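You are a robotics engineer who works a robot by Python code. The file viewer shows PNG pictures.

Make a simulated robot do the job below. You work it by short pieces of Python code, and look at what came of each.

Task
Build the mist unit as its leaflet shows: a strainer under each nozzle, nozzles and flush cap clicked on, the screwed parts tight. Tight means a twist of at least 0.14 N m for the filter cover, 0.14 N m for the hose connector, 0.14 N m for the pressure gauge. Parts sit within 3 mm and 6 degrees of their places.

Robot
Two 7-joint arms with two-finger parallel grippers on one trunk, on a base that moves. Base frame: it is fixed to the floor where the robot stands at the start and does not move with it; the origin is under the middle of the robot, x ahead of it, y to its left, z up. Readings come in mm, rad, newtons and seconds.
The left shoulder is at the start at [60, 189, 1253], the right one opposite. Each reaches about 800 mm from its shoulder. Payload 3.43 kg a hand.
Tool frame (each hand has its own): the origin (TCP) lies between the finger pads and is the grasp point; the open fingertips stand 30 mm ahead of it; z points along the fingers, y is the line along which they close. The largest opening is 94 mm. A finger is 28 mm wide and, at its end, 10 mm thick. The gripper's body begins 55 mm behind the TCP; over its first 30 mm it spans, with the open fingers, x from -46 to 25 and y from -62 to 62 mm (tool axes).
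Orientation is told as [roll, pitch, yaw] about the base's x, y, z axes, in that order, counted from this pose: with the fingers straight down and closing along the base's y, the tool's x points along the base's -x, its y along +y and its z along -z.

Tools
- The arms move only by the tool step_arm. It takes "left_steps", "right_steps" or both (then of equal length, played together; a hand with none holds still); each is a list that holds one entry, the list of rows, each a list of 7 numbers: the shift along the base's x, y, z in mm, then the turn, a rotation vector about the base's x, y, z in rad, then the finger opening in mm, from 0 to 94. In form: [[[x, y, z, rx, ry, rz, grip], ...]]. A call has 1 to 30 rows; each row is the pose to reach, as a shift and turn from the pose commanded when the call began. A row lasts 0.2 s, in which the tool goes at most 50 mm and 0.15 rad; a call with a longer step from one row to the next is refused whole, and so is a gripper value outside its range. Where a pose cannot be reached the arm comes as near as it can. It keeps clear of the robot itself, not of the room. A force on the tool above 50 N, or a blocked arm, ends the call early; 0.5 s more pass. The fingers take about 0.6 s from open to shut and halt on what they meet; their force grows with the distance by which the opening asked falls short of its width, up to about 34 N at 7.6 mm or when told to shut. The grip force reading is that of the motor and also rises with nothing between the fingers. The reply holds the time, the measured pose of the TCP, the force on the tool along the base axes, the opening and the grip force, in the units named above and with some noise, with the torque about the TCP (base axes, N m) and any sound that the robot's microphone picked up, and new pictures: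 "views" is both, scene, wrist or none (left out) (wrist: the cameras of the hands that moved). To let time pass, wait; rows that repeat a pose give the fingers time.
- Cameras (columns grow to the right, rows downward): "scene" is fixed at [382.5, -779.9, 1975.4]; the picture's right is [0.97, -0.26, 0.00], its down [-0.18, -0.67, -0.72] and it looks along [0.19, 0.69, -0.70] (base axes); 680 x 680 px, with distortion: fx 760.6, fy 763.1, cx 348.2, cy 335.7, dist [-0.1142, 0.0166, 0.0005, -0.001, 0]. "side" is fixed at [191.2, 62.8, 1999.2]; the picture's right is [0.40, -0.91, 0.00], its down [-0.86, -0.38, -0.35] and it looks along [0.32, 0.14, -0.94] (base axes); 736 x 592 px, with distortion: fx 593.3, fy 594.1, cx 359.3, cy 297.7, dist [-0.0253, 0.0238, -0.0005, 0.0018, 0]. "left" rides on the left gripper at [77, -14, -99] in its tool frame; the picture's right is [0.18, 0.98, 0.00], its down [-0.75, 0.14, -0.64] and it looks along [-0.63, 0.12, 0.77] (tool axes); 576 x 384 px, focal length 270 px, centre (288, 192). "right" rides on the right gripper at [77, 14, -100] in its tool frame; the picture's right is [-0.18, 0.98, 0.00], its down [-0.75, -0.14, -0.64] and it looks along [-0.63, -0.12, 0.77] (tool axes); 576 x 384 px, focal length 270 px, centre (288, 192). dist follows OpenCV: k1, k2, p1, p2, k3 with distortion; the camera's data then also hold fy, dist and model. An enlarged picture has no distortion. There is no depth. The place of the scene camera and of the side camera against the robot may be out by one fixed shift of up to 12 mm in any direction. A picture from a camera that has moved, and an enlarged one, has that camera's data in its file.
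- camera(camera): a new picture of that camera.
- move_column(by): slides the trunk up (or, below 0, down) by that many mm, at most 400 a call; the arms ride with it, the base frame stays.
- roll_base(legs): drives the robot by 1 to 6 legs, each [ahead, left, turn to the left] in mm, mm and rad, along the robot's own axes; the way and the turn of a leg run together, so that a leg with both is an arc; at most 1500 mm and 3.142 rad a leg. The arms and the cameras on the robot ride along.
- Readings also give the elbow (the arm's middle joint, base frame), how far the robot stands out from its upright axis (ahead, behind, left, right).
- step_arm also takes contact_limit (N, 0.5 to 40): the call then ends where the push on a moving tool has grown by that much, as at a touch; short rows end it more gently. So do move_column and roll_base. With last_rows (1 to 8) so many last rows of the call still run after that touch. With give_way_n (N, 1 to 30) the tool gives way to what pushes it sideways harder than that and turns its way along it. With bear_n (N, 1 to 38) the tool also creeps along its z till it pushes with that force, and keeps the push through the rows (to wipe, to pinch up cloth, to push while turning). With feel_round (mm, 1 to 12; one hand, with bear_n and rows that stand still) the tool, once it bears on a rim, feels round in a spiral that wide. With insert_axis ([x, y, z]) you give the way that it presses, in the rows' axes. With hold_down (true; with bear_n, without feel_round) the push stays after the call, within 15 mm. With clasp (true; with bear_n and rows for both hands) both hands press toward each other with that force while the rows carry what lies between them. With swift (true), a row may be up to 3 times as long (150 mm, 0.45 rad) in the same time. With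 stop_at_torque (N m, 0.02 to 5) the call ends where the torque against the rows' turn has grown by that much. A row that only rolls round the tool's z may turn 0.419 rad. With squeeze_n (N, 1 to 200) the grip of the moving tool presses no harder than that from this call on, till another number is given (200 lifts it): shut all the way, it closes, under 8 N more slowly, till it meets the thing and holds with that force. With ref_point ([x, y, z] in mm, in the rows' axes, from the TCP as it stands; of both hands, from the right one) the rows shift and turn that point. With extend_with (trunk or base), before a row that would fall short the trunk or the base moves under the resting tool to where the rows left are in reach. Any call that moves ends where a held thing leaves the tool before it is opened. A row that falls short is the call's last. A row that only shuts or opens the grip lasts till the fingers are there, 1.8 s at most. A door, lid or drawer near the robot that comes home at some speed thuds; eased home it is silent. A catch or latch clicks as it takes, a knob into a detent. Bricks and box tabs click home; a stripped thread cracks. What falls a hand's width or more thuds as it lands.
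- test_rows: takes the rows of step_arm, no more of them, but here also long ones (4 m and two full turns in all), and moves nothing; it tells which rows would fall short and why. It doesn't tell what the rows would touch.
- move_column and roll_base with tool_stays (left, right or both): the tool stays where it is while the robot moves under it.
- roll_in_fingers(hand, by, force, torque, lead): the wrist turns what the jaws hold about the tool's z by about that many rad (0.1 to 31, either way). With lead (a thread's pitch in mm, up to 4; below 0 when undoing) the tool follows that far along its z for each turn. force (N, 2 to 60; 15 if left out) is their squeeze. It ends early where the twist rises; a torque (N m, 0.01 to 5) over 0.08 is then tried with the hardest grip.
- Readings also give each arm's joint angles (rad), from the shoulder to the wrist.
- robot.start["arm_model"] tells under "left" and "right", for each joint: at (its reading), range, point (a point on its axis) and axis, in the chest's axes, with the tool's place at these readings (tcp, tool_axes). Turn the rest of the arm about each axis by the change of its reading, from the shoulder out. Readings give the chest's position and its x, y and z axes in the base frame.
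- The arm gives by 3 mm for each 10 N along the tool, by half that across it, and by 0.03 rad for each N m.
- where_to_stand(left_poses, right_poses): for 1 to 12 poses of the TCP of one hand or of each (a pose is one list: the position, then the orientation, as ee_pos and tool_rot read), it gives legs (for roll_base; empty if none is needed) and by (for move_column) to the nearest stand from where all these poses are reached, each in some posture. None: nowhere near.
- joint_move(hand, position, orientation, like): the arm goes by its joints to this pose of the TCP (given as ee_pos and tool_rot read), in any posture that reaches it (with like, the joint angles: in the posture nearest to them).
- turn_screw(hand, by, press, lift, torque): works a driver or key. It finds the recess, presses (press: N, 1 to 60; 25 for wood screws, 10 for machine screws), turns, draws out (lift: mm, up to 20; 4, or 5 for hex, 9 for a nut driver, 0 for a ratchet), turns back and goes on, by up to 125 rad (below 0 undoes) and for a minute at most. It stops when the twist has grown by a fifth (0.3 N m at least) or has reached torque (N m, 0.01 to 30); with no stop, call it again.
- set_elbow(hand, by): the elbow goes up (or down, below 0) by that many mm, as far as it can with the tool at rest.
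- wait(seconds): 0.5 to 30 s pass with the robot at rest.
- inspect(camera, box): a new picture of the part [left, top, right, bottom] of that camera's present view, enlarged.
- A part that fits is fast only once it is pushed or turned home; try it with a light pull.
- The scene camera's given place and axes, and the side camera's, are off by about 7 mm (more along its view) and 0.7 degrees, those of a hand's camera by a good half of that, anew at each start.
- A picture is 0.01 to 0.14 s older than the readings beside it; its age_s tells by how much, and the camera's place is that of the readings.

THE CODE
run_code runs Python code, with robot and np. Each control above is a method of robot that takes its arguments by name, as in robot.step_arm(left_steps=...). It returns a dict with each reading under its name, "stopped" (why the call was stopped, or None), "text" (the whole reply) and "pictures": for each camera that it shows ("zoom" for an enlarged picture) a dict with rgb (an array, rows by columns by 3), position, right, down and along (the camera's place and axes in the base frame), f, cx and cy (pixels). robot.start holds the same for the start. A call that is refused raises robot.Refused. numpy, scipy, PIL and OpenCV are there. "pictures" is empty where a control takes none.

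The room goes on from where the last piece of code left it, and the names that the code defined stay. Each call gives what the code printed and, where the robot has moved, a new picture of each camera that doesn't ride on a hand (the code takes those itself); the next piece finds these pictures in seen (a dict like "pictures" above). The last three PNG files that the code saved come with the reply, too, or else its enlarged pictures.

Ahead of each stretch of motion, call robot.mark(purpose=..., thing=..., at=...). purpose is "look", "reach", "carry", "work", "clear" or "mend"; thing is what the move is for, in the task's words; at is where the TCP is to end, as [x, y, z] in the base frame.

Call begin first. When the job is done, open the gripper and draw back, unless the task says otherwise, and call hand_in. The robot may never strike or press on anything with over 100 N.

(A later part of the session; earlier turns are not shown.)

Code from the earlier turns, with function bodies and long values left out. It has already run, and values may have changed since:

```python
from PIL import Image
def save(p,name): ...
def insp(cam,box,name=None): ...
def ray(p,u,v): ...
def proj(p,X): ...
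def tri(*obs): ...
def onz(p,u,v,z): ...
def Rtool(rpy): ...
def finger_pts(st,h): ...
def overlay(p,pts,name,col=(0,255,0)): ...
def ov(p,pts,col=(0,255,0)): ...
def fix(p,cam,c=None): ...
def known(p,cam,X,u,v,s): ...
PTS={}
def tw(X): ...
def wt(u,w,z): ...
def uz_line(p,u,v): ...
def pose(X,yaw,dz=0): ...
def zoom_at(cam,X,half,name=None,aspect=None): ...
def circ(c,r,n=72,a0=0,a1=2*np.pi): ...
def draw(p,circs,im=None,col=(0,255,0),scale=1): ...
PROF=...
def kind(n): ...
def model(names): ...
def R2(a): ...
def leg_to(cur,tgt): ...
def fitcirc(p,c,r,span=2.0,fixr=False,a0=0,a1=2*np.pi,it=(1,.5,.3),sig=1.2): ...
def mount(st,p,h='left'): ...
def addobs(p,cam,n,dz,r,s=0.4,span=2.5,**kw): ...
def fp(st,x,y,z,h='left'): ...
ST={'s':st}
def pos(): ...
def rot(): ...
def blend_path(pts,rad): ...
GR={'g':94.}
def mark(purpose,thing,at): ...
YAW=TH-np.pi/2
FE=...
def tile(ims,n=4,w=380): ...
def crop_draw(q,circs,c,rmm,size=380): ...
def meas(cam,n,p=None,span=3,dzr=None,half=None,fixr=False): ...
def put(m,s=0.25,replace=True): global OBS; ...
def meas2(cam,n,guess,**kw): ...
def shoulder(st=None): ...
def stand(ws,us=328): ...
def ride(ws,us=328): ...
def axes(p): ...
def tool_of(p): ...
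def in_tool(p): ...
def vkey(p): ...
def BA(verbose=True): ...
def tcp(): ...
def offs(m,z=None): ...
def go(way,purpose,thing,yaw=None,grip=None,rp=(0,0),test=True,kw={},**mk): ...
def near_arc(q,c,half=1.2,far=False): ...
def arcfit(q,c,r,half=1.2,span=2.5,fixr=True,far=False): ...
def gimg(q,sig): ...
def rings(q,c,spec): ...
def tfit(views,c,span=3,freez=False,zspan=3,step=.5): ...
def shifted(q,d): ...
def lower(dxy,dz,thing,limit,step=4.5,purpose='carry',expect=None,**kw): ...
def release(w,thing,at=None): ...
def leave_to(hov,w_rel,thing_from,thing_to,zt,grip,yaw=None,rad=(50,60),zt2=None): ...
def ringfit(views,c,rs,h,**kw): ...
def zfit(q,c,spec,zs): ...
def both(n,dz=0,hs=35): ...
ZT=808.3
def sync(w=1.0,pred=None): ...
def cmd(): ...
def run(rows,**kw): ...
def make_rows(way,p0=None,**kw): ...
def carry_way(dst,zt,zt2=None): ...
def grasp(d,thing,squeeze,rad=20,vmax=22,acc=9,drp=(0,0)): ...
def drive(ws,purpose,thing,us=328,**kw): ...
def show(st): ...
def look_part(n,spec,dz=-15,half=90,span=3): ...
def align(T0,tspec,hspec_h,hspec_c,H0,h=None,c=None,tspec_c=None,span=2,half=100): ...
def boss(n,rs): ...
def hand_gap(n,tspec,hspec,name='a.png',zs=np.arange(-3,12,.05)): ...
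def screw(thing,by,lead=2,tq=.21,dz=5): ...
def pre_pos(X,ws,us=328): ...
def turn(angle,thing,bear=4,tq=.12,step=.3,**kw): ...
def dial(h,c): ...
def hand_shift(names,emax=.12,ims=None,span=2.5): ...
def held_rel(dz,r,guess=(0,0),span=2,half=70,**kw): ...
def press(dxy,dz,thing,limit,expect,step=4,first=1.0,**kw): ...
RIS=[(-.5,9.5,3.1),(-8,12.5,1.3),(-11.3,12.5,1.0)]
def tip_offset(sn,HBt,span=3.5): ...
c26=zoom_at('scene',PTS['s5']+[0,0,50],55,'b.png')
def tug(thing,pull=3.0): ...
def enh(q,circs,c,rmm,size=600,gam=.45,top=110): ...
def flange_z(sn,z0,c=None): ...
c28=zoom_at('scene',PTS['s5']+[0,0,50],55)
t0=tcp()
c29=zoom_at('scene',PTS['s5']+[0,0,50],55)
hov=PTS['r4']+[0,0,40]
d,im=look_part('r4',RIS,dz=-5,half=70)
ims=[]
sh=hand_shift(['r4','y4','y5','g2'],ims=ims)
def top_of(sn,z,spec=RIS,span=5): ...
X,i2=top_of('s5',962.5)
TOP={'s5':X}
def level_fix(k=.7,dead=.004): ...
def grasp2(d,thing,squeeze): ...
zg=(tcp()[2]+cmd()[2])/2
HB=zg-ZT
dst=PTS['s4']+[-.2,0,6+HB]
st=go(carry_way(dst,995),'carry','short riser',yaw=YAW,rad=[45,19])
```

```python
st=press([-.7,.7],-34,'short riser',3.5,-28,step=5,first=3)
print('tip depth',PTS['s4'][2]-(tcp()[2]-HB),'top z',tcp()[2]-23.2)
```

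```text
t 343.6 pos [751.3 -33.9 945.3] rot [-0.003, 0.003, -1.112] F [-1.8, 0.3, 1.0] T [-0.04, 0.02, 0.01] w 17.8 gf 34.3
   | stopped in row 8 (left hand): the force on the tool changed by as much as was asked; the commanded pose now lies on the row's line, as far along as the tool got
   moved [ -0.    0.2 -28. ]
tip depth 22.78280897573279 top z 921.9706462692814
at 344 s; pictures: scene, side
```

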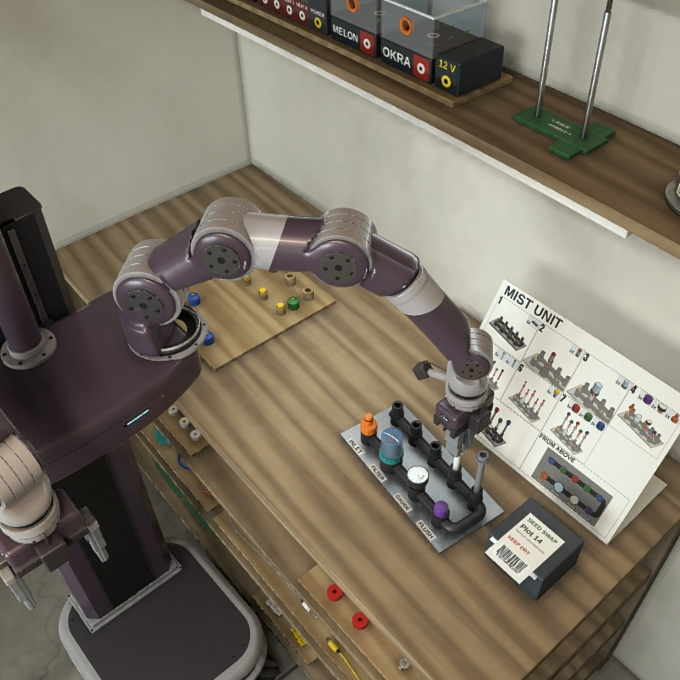

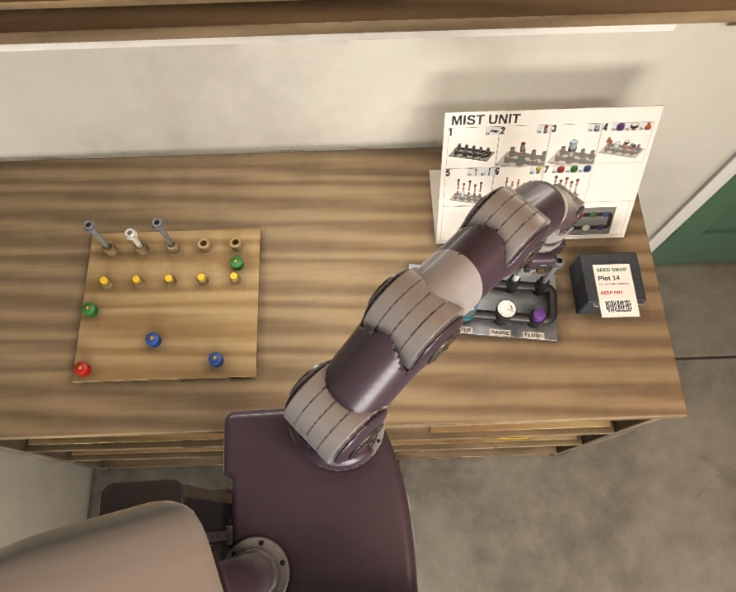

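```python
def fetch(n,thing,ws,w_rel,grip,zt,zt2,hz=41,yaw=None,rad=(25,50),thing_from=None):
    yaw=YAW if yaw is None else yaw
    hov=PTS[n]+[0,0,hz]
    if ws is None: pre,dy=hov,0
    else: pre,dy=pre_pos(hov,ws)
    st=leave_to(pre,w_rel,thing_from,thing,zt,grip,yaw=yaw+dy,rad=rad,zt2=zt2);assert st is not None
    if ws is not None: drive(ws,'reach',thing)
    print('hover error',tcp()-hov,ST['s']['left_joint angles'])
def part_offset(n,spec,others,dz=-5,half=70,span=5):
    d,im=look_part(n,spec,dz=dz,half=half,span=span)
    P=tool_of(robot.camera(camera='left')['pictures']['left'])[0]
    ims=[];sh=hand_shift([n]+others,ims=ims,emax=.13);d2=PTS[n]-(P-sh);print('   by features',d2)
    Image.fromarray(tile(im+ims[:3],n=4)).save('a.png');return d,d2
fetch('r3','long riser',90,36,36,1005,1003,rad=(35,28))
d,d2=part_offset('r3',RIS,['y3','y4'])
X,i2=top_of('s4',922.5,span=3);TOP['s4']=X
```

```text
t 348.6 pos [573.1 589.3 976.7] rot [0.0, -0.005, -1.11] F [-0.8, 0.5, -0.4] T [0.01, 0.02, 0.0] w 35.9 gf 0.2
t 350.2 pos [534.7 677.2 974.4] rot [0.001, -0.007, -1.108] F [-0.4, -0.2, 0.3] T [0.0, 0.01, 0.01] w 35.9 gf 0.1
   shoulder [333.7  93. ] heading err 0.001
hover error [-2.   3.5  0. ] [2.1, 1.025, 0.319, 0.956, 0.007, 0.841, -2.129]
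r3 hand camera offset [  2.8  -2.9 -41. ] by map [  2.   -3.5 -41. ]
    r3 [0.6 1.1] r 9.36 e 0.16
    y3 [0.5 1.6] r 7.31 e 0.11
    y4 [0.3 1.5] r 7.36 e 0.09
   by features [  2.7  -2.9 -41.2]
s4 top [751.2 -34.  922.6] lean [-0.1 -0.1]
at 350 s; pictures: scene, side, a.png
```

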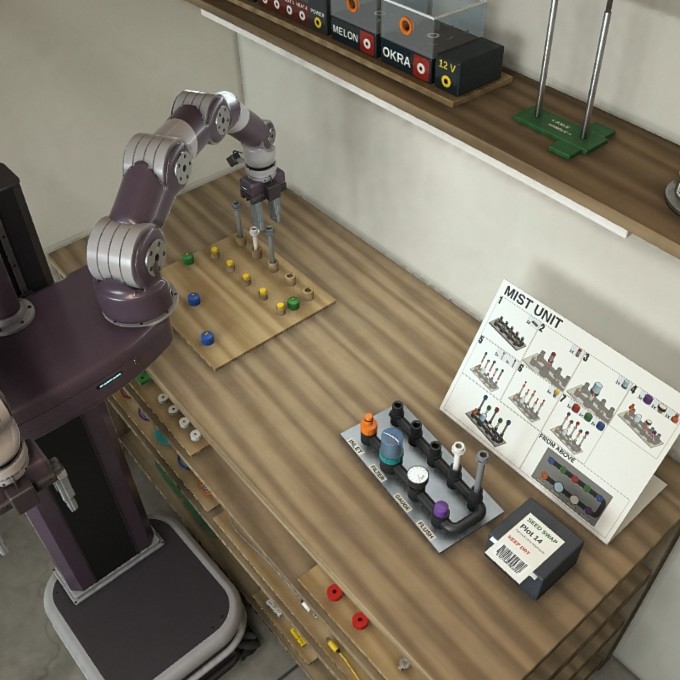

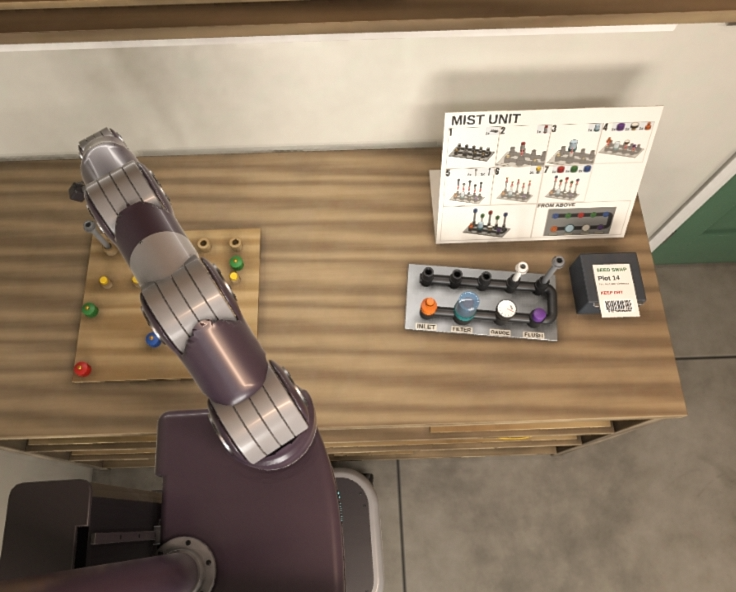

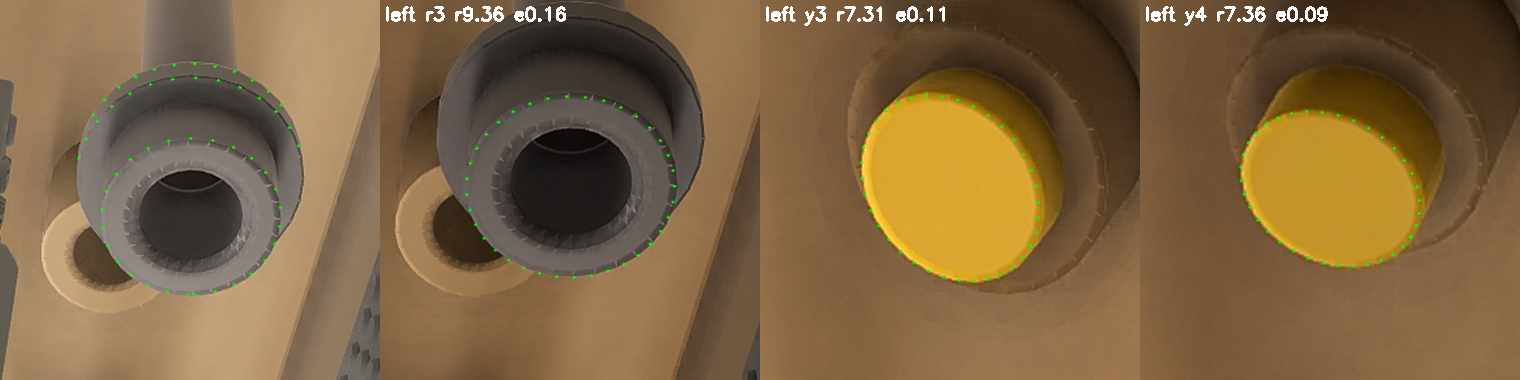

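```python
def take_riser(rn,sn,thing,d):
    global HB
    st=grasp2([d[0],d[1],d[2]+23.3],thing,34)
    zg=(tcp()[2]+cmd()[2])/2;print('tips below top',PTS[rn][2]-(zg-30))
    assert 15<st['left_gripper_width']<20
    HB=zg-ZT
    dst=PTS[sn]+[-.2,0,6+HB]
    st=go(carry_way(dst,dst[2]+19),'carry',thing,yaw=YAW,rad=[44,18]);assert st is not None;print(dst,cmd(),tcp(),st['left_joint angles'])
    return tip_offset(sn,HB-2)
d,rel=take_riser('r3','s3','long riser',(d+d2)/2)
```

```text
t 351.6 pos [539.6 672.5 956.3] rot [0.004, -0.002, -1.111] F [0.0, 0.7, 0.1] T [0.02, 0.0, 0.01] w 18.0 gf 33.8
tips below top 6.862130629115541
t 356.5 pos [ 731.6   18.3 1014.4] rot [0.004, 0.0, -1.111] F [0.1, -0.3, -0.6] T [0.01, -0.06, 0.02] w 18.0 gf 34.3
[ 731.2   22.6 1013.7] [ 731.3   21.7 1013.8] [ 731.5   20.  1014.1] [0.667, 0.909, 0.33, 1.026, -0.002, 0.871, -0.689]
socket shift hand [-0.7  2.2] scene [0.2 0.4] | tip [729.9  22.  867.8] miss [0.3 0.3] rel. TCP [  -2.2    2.5 -146. ] | to go [ 1.6  0.6 -8.1]
at 357 s; pictures: scene, side, a.png
```

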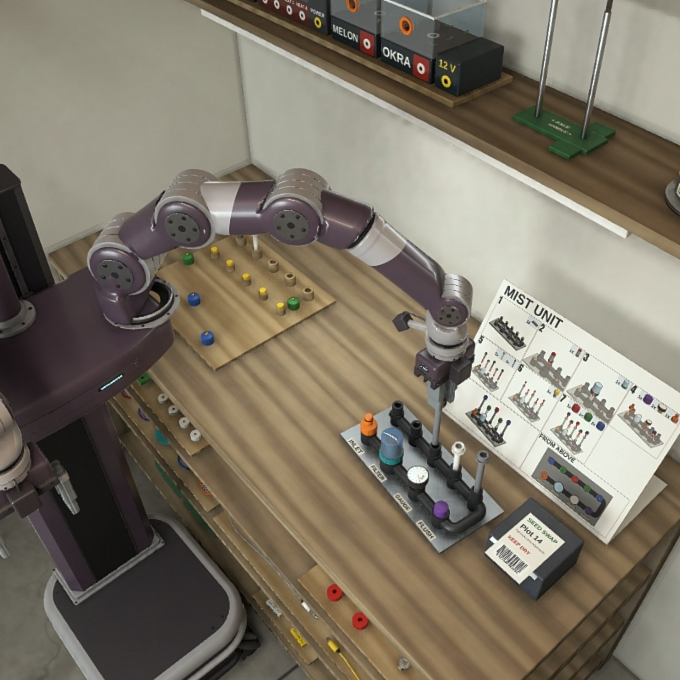

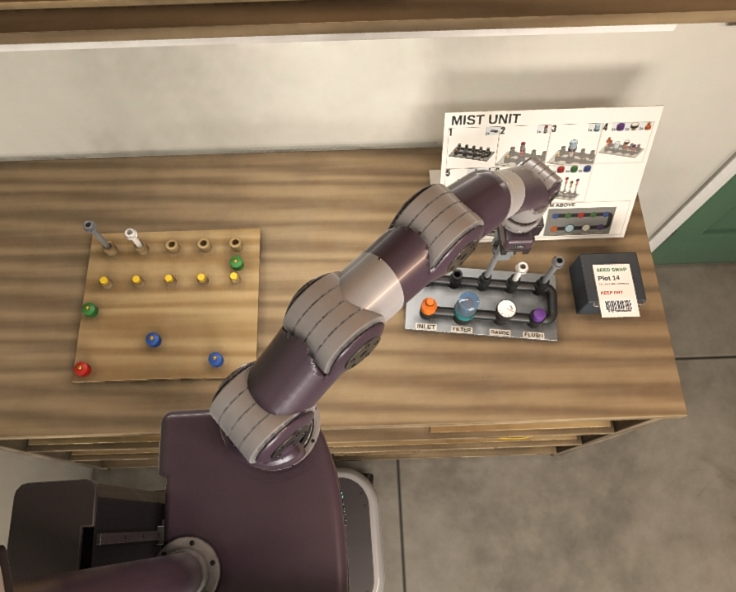

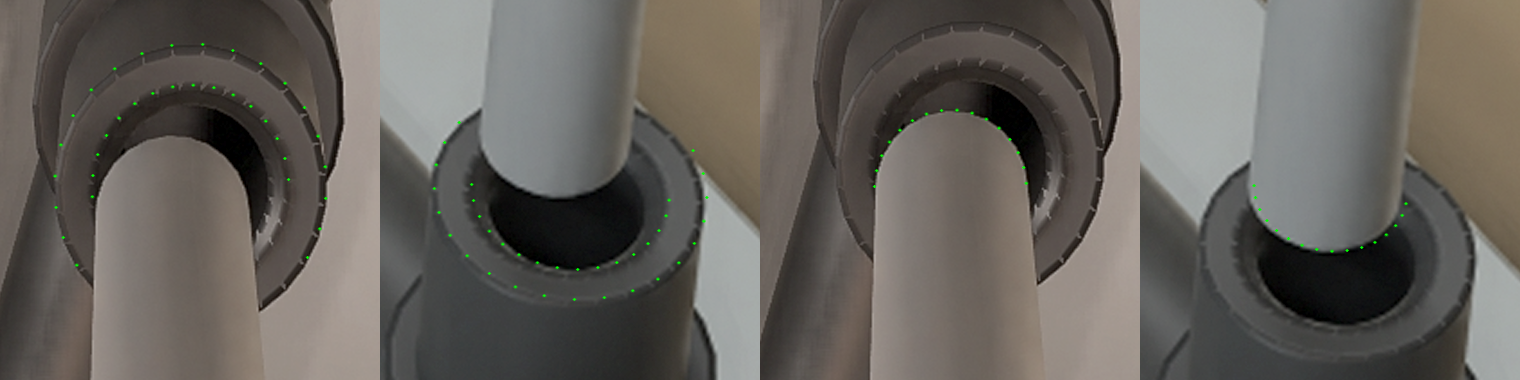

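```python
def seat_riser(sn,thing,d):
    st=press([d[0],d[1]],-38,thing,8,-28.5,step=5,first=3)
    dep=PTS[sn][2]-(tcp()[2]-HB);print('tip depth',dep);return dep
dep=seat_riser('s3','long riser',d)
assert dep>21
fetch('r2','short riser',152,36,36,1020,985,rad=(22,45))
d,d2=part_offset('r2',RIS,['y2','y3'])
X,i2=top_of('s3',962.5,span=3);TOP['s3']=X
```

```text
t 358.7 pos [732.6  21.  986.5] rot [0.002, -0.002, -1.111] F [0.6, 0.2, 1.7] T [-0.04, -0.01, 0.02] w 18.0 gf 34.2
   | stopped in row 8 (left hand): the force on the tool changed by as much as was asked; the commanded pose now lies on the row's line, as far along as the tool got
   moved [  0.7   1.4 -27.4]
tip depth 20.98502527217329
Traceback (most recent call last):
  File "code73", line 6, in <module>
    assert dep>21
           ^^^^^^
AssertionError
at 359 s; pictures: scene, side
```

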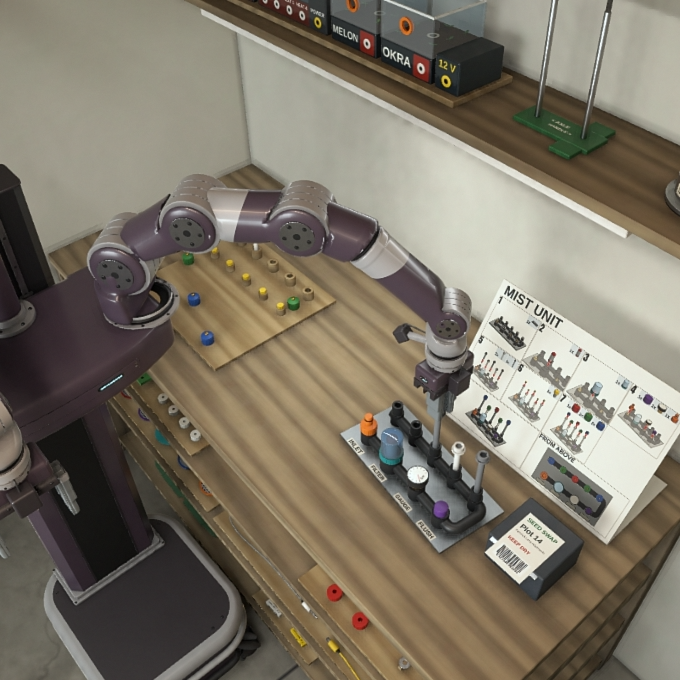

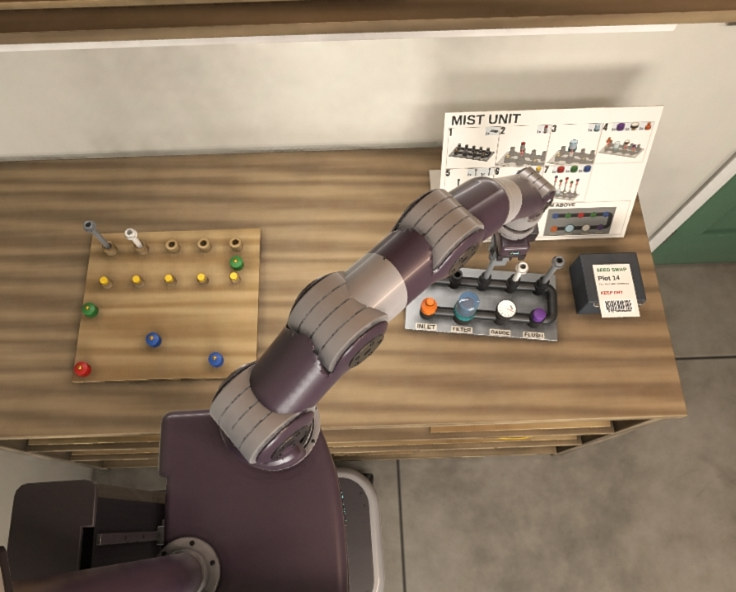

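```python
fetch('r2','short riser',152,36,36,1020,985,rad=(22,45))
d,d2=part_offset('r2',RIS,['y2','y3'])
X,i2=top_of('s3',962.5,span=3);TOP['s3']=X
```

```text
t 363.8 pos [538.5 685.8 933.4] rot [0.002, -0.004, -1.111] F [-0.9, 0.6, -0.2] T [0.02, 0.0, 0.0] w 35.7 gf 0.0
t 365.4 pos [505.2 737.5 933.1] rot [0.001, -0.004, -1.112] F [0.5, -0.3, 0.1] T [-0.01, 0.02, -0.02] w 35.7 gf 0.2
   shoulder [326.2 151.5] heading err 0.002
hover error [-0.3  0.6 -1.8] [2.107, 1.178, 0.29, 0.833, 0.005, 0.84, -2.136]
r2 hand camera offset [  1.1  -0.8 -39.2] by map [  0.3  -0.6 -39.2]
    r2 [0.8 0.4] r 9.27 e 0.10
    y2 [0.6 0.5] r 7.27 e 0.08
    y3 [0.8 0.8] r 7.32 e 0.07
   by features [  1.1  -1.  -38.9]
s3 top [731.   22.7 962.9] lean [-0.4  0.1]
at 365 s; pictures: scene, side, a.png
```

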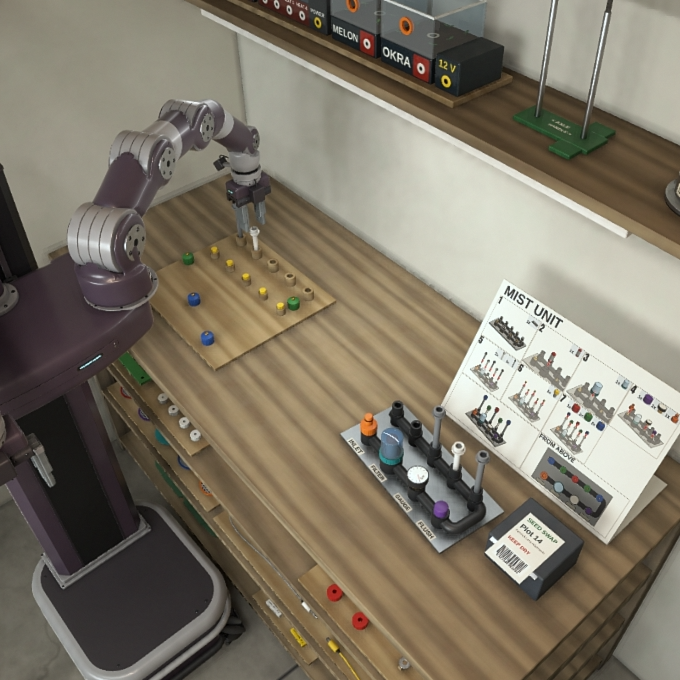

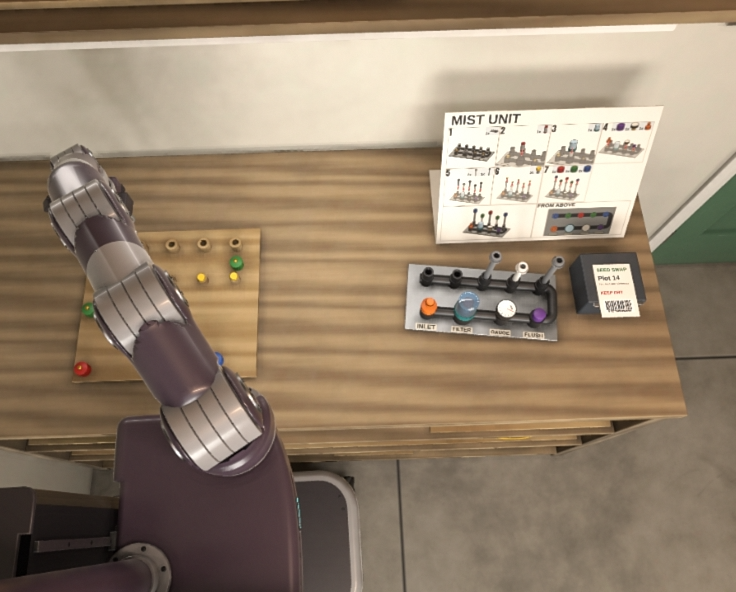

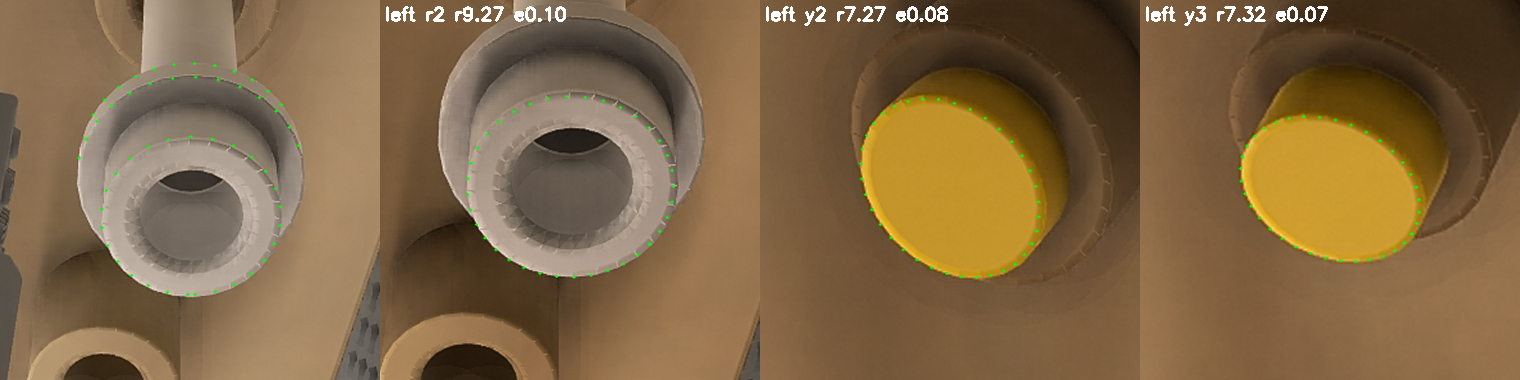

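```python
dd=(d+d2)/2;dd[:2]*=.8
d,rel=take_riser('r2','s2','short riser',dd)
```

```text
t 366.6 pos [506.8 735.7 916.3] rot [0.006, 0.004, -1.111] F [0.2, 0.1, 0.1] T [0.0, 0.0, -0.02] w 17.7 gf 34.5
tips below top 7.049069160671024
t 371.6 pos [712.7  78.2 971.6] rot [0.006, 0.002, -1.11] F [-0.7, -0.9, -0.9] T [0.0, 0.01, 0.0] w 17.7 gf 33.7
[711.4  79.2 973.7] [711.6  79.1 973. ] [712.   78.9 971.7] [0.689, 1.035, 0.326, 0.934, -0.005, 0.843, -0.71]
socket shift hand [ 0.2 -1.7] scene [0.2 0.5] | tip [710.7  82.  862.7] miss [0.3 0.3] rel. TCP [  -0.3    0.6 -109.1] | to go [ 0.9 -2.8 -3.1]
at 372 s; pictures: scene, side, a.png
```

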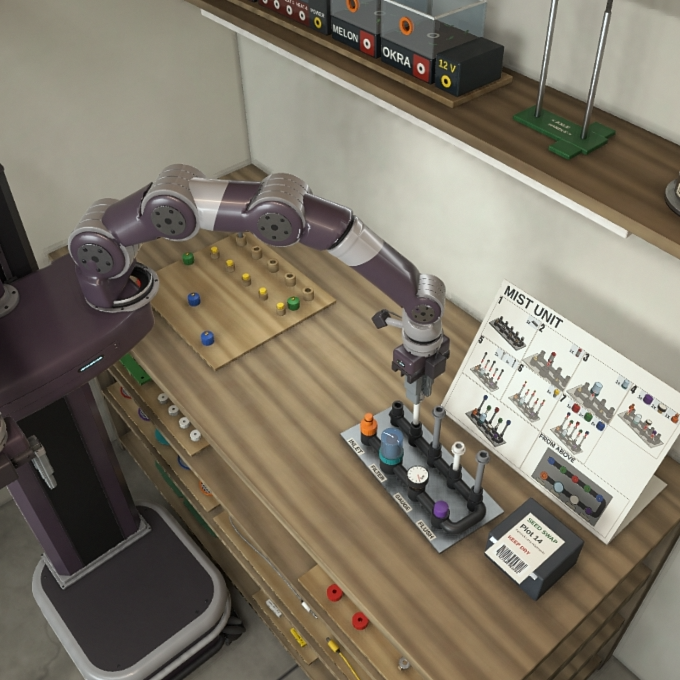

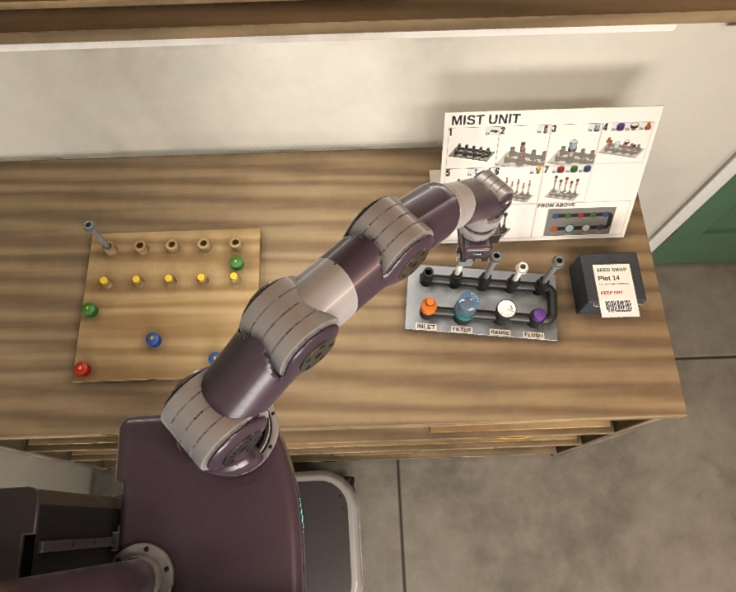

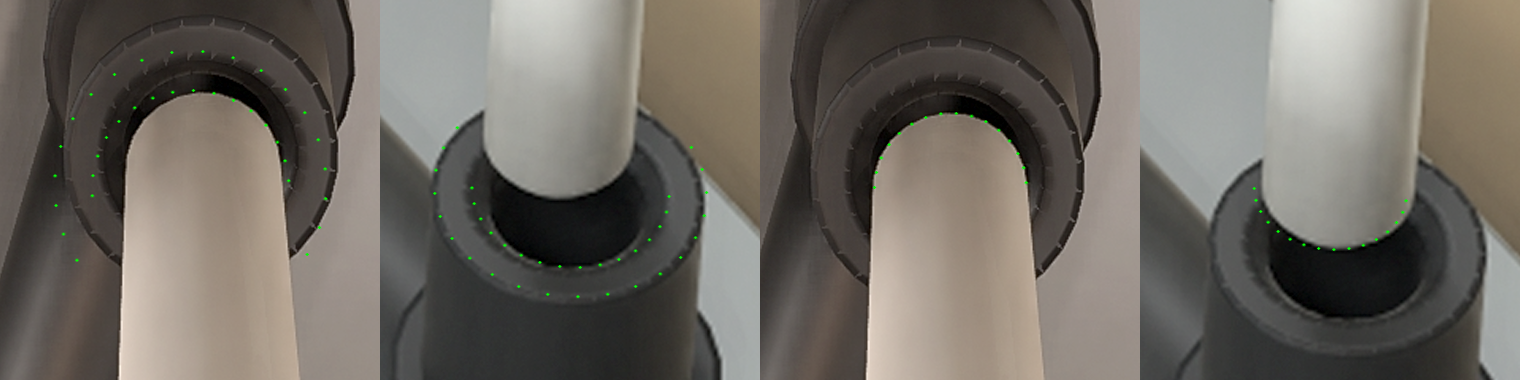

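```python
SOCK=[(-.3,10.9,2.1),(-20,12.7,1.3)]
d,rel=tip_offset('s2',HB-2)
```

```text
socket shift hand [-0.5  0.7] scene [-0.1  0.2] | tip [710.8  80.3 865.5] miss [0. 0.] rel. TCP [  -0.9    1.3 -106.3] | to go [ 0.8 -1.1 -5.9]
at 372 s; pictures: a.png
```

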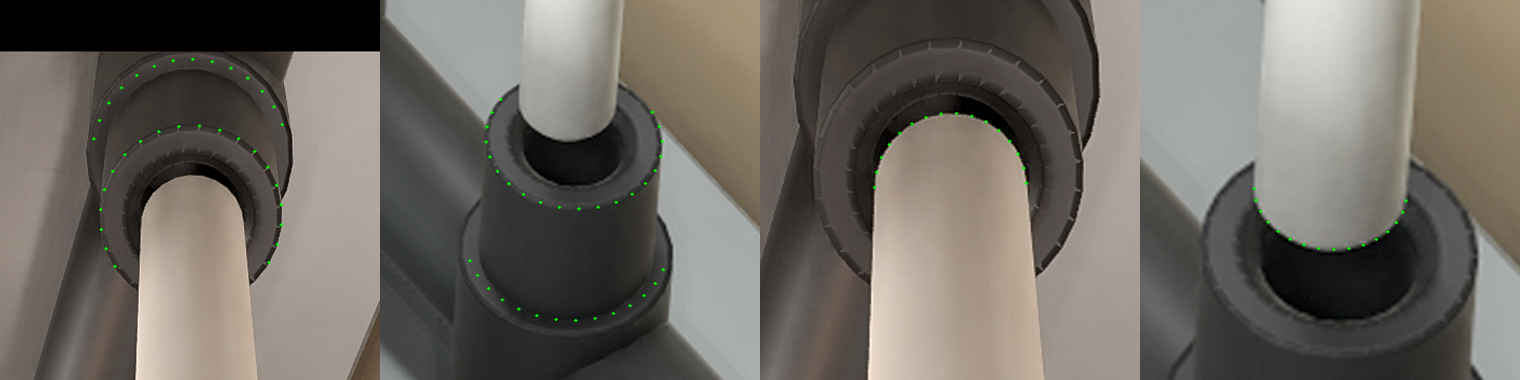

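```python
dep=seat_riser('s2','short riser',d)
assert dep>20
GR['rp']=np.array([.004,0.])
fetch('r1','long riser',212,36,36,1005,1003,rad=(35,28))
d,d2=part_offset('r1',RIS,['y1','y2'])
X,i2=top_of('s2',922.5,span=3);TOP['s2']=X
```

```text
t 373.8 pos [712.   76.8 945.6] rot [0.003, 0.002, -1.112] F [-0.6, -0.2, 1.0] T [-0.08, -0.04, 0.02] w 17.7 gf 33.5
   | stopped in row 8 (left hand): the force on the tool changed by as much as was asked; the commanded pose now lies on the row's line, as far along as the tool got
   moved [  0.4  -1.2 -26.5]
tip depth 22.56026425989876
t 379.1 pos [499.1 740.7 974.2] rot [0.0, 0.004, -1.104] F [0.6, 0.3, -0.8] T [0.02, -0.02, -0.02] w 35.9 gf 0.1
t 380.7 pos [474.9 796.  974.2] rot [0.0, 0.002, -1.109] F [0.4, 0.2, 0.2] T [0.0, 0.01, 0.0] w 35.9 gf 0.1
   shoulder [328.2 215.1] heading err -0.003
hover error [-0.1 -0.1  0.8] [2.121, 1.068, 0.3, 0.892, -0.002, 0.878, -2.136]
r1 hand camera offset [  1.8   3.2 -41.8] by map [  0.1   0.1 -41.8]
    r1 [1.3 3.3] r 9.43 e 0.13
    y1 [-0.2 -0.2] r 7.35 e 0.08
    y2 [ 0.3 -0.9] r 7.42 e 0.07
   by features [  0.8   1.8 -39.6]
s2 top [711.5  79.2 922.7] lean [-0.1 -0. ]
at 381 s; pictures: scene, side, a.png
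```

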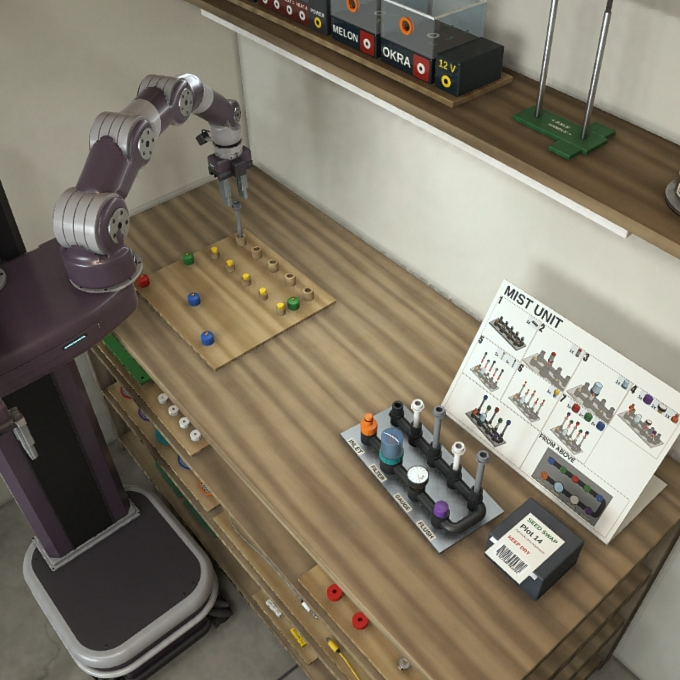

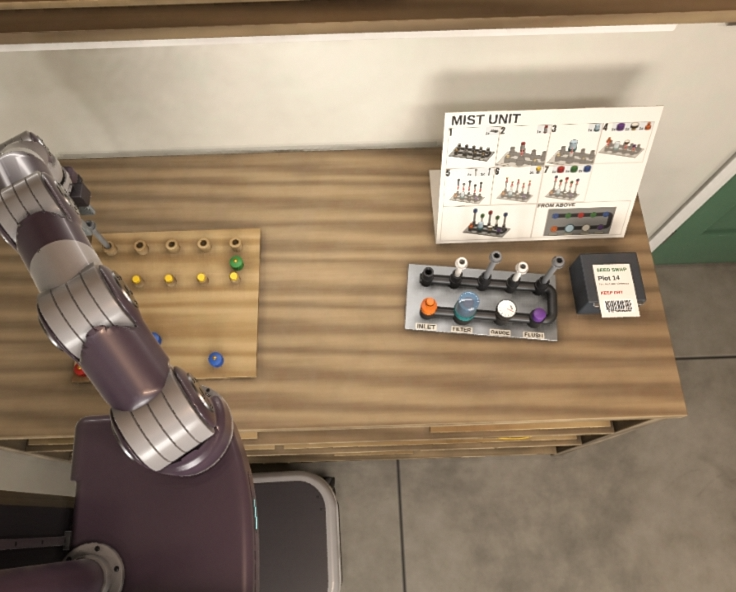

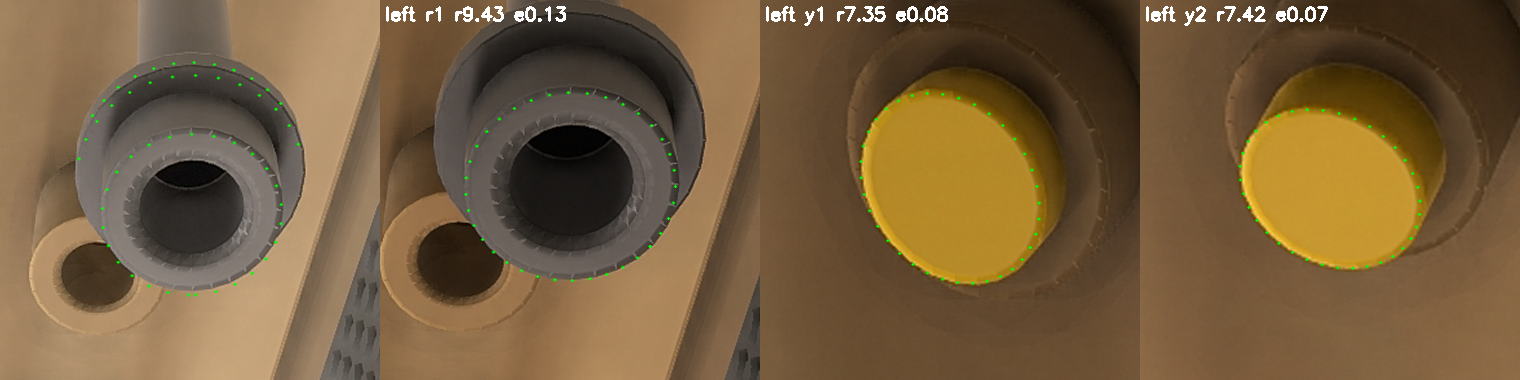

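```python
PTS['r1']=np.array([475.5,800.2,933.3])
d,rel=take_riser('r1','s1','long riser',np.array([.9,3.3,-41.2]))
```

```text
t 382.3 pos [476.7 798.2 956.5] rot [-0.002, 0.0, -1.109] F [0.1, 0.0, 0.1] T [-0.02, -0.05, -0.03] w 17.6 gf 33.9
tips below top 6.628048201019283
t 387.2 pos [ 690.2  135.3 1012.7] rot [-0.002, 0.002, -1.109] F [0.1, 0.4, 0.3] T [0.03, -0.01, 0.02] w 17.6 gf 33.5
[ 691.4  135.7 1014. ] [ 690.9  135.7 1013.5] [ 690.1  135.7 1012.5] [0.702, 0.963, 0.305, 0.953, 0.0, 0.922, -0.719]
socket shift hand [-0.3  1.1] scene [0.2 0.7] | tip [688.8 137.5 867.1] miss [0.1 0.1] rel. TCP [  -1.4    2.4 -145.3] | to go [ 2.8 -1.8 -7.4]
at 387 s; pictures: scene, side, a.png
```

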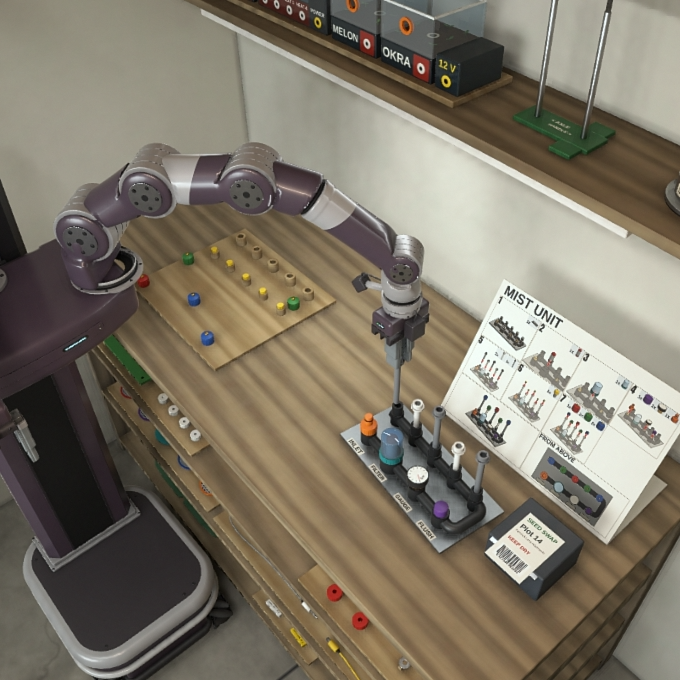

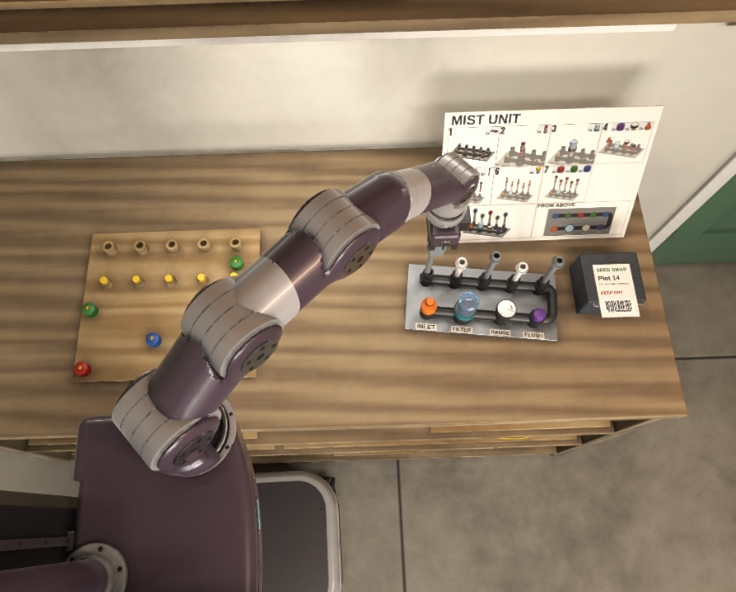

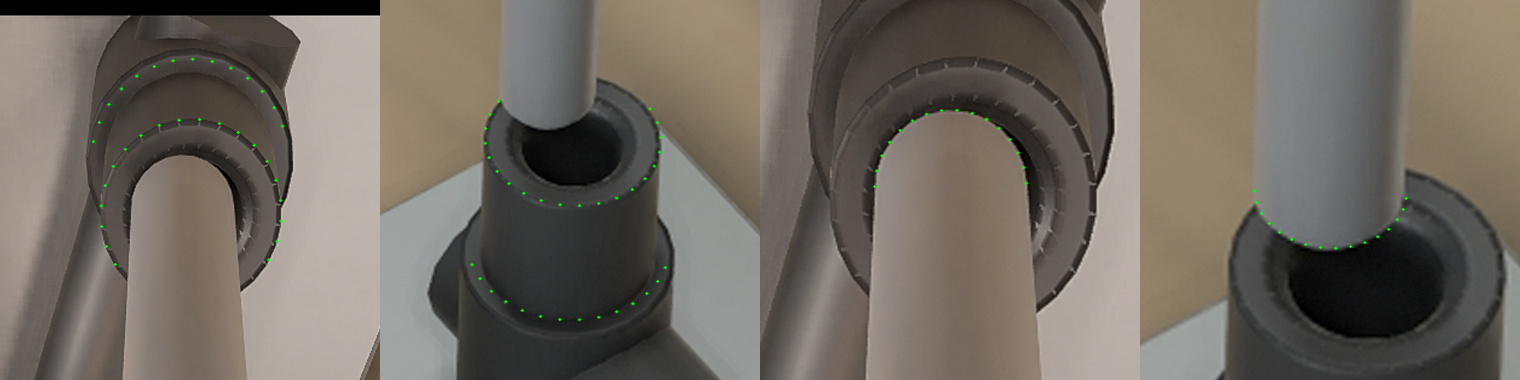

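```python
dep=seat_riser('s1','long riser',d)
assert dep>20
FE['y']=(-.4,7.4)
STR=[(-.4,7.45,3.1),(-8,7.5,1.1)]
fetch('y1','strainer',None,36,32,1020,950,hz=40,rad=(22,75))
d,d2=part_offset('y1',STR,['y2','g1','y3'],span=3)
X,i2=top_of('s1',962.5,span=3);TOP['s1']=X
```

```text
t 389.4 pos [694.6 132.2 985.2] rot [-0.002, 0.002, -1.109] F [-0.3, -1.6, 0.9] T [-0.16, 0.03, 0.0] w 17.6 gf 34.0
   | stopped in row 8 (left hand): the force on the tool changed by as much as was asked; the commanded pose now lies on the row's line, as far along as the tool got
   moved [  4.6  -2.6 -27.5]
tip depth 22.99295319468206
t 394.8 pos [402.7 763.8 874.8] rot [0.002, 0.001, -1.11] F [-0.6, -0.8, 0.4] T [0.02, 0.0, 0.01] w 31.7 gf 0.0
hover error [ 0.1 -1.5  0.6] [2.218, 1.084, 0.482, 1.021, 0.0, 0.552, -2.238]
y1 hand camera offset [  0.5   1.8 -40.4] by map [ -0.1   1.5 -40.6]
    y1 [0.4 0.2] r 7.15 e 0.08
    y2 [0.2 0.2] r 7.23 e 0.08
    g1 [0.8 1.4] r 13.92 e 0.12
    y3 [-0.7  1.8] r 7.28 e 0.20
   by features [  0.2   1.8 -40.2]
s1 top [691.7 136.1 962.7] lean [0.1 0.4]
at 395 s; pictures: scene, side, a.png
```

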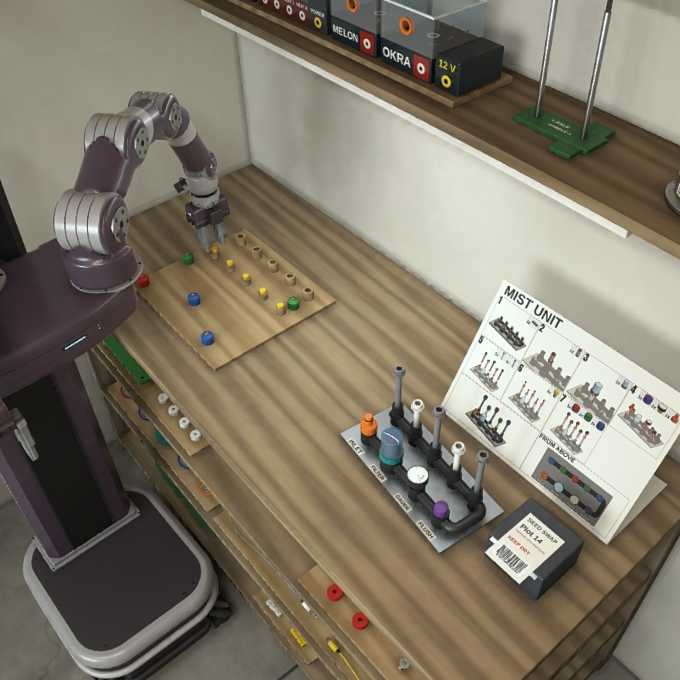

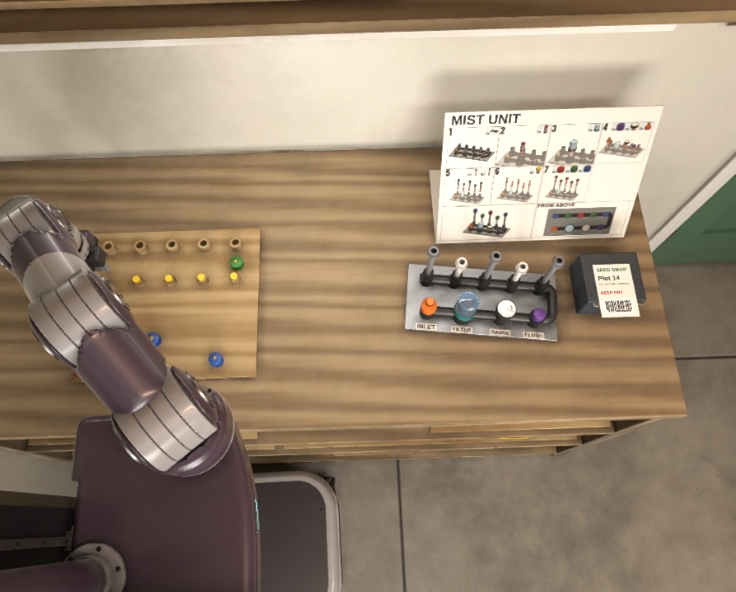

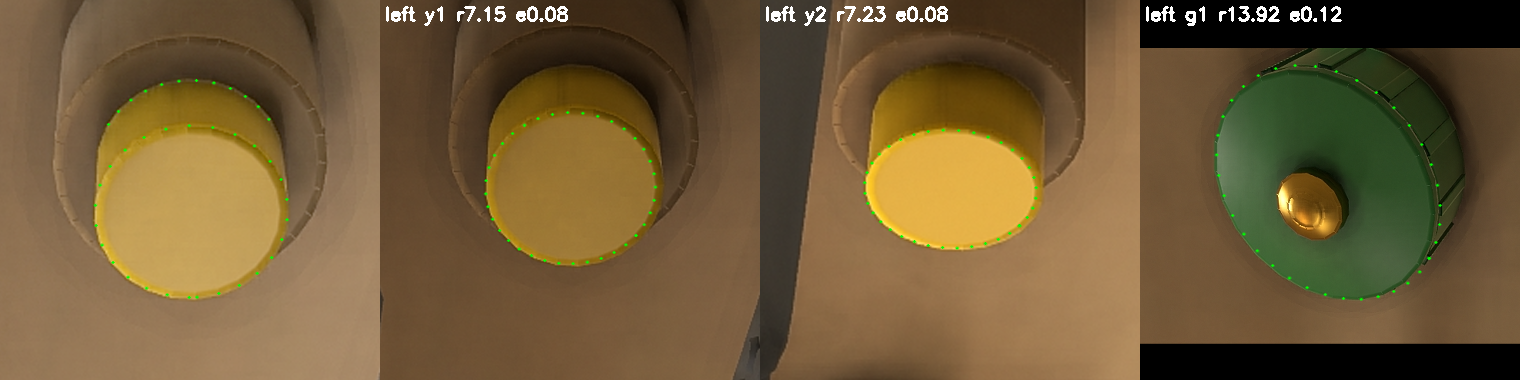

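```python
for k,v in TOP.items(): PTS['T'+k[1]]=v.copy();PROF['T'+k[1]]=[(0,9.5)];FE['T'+k[1]]=(-.5,9.5)
def take_strainer(yn,sn,d,stem=17,zt=None):
    global HT
    st=grasp2([d[0],d[1],d[2]+23.8],'strainer',12)
    zg=(tcp()[2]+cmd()[2])/2;HT=zg-PTS[yn][2];print('tips below top',30-HT)
    assert 11<st['left_gripper_width']<16.5
    dst=TOP[sn]+[0,0,4+stem+8+HT]
    zt=max(dst[2]+12,zt or 0)
    st=go(carry_way(dst,min(zt,930),zt),'carry','strainer',yaw=YAW,rad=[50,max(12,zt-dst[2]-2)]);assert st is not None;print(dst,cmd(),tcp(),st['left_joint angles'])
dd=(d+d2)/2;dd[:2]*=.8
take_strainer('y1','s1',dd)
h30=zoom_at('left',pos()-[0,0,42],60,'a.png');c30=zoom_at('scene',pos()-[0,0,42],22,'b.png');s30=zoom_at('side',pos()-[0,0,42],22,'c.png')
```

```text
t 397.2 pos [402.5 765.3 856.4] rot [-0.001, 0.0, -1.109] F [-0.2, 0.1, -0.2] T [-0.01, 0.02, 0.05] w 14.2 gf 9.6
tips below top 7.051314852519681
t 402.2 pos [ 690.5  135.3 1013.6] rot [0.0, 0.0, -1.109] F [-0.4, 0.4, 0.5] T [0.01, 0.03, 0.01] w 14.2 gf 9.5
[ 691.7  136.1 1014.7] [ 691.4  136.1 1014.5] [ 690.9  136.  1014.3] [0.705, 0.963, 0.302, 0.953, 0.0, 0.922, -0.723]
at 402 s; pictures: scene, side, a.png, b.png, c.png
```

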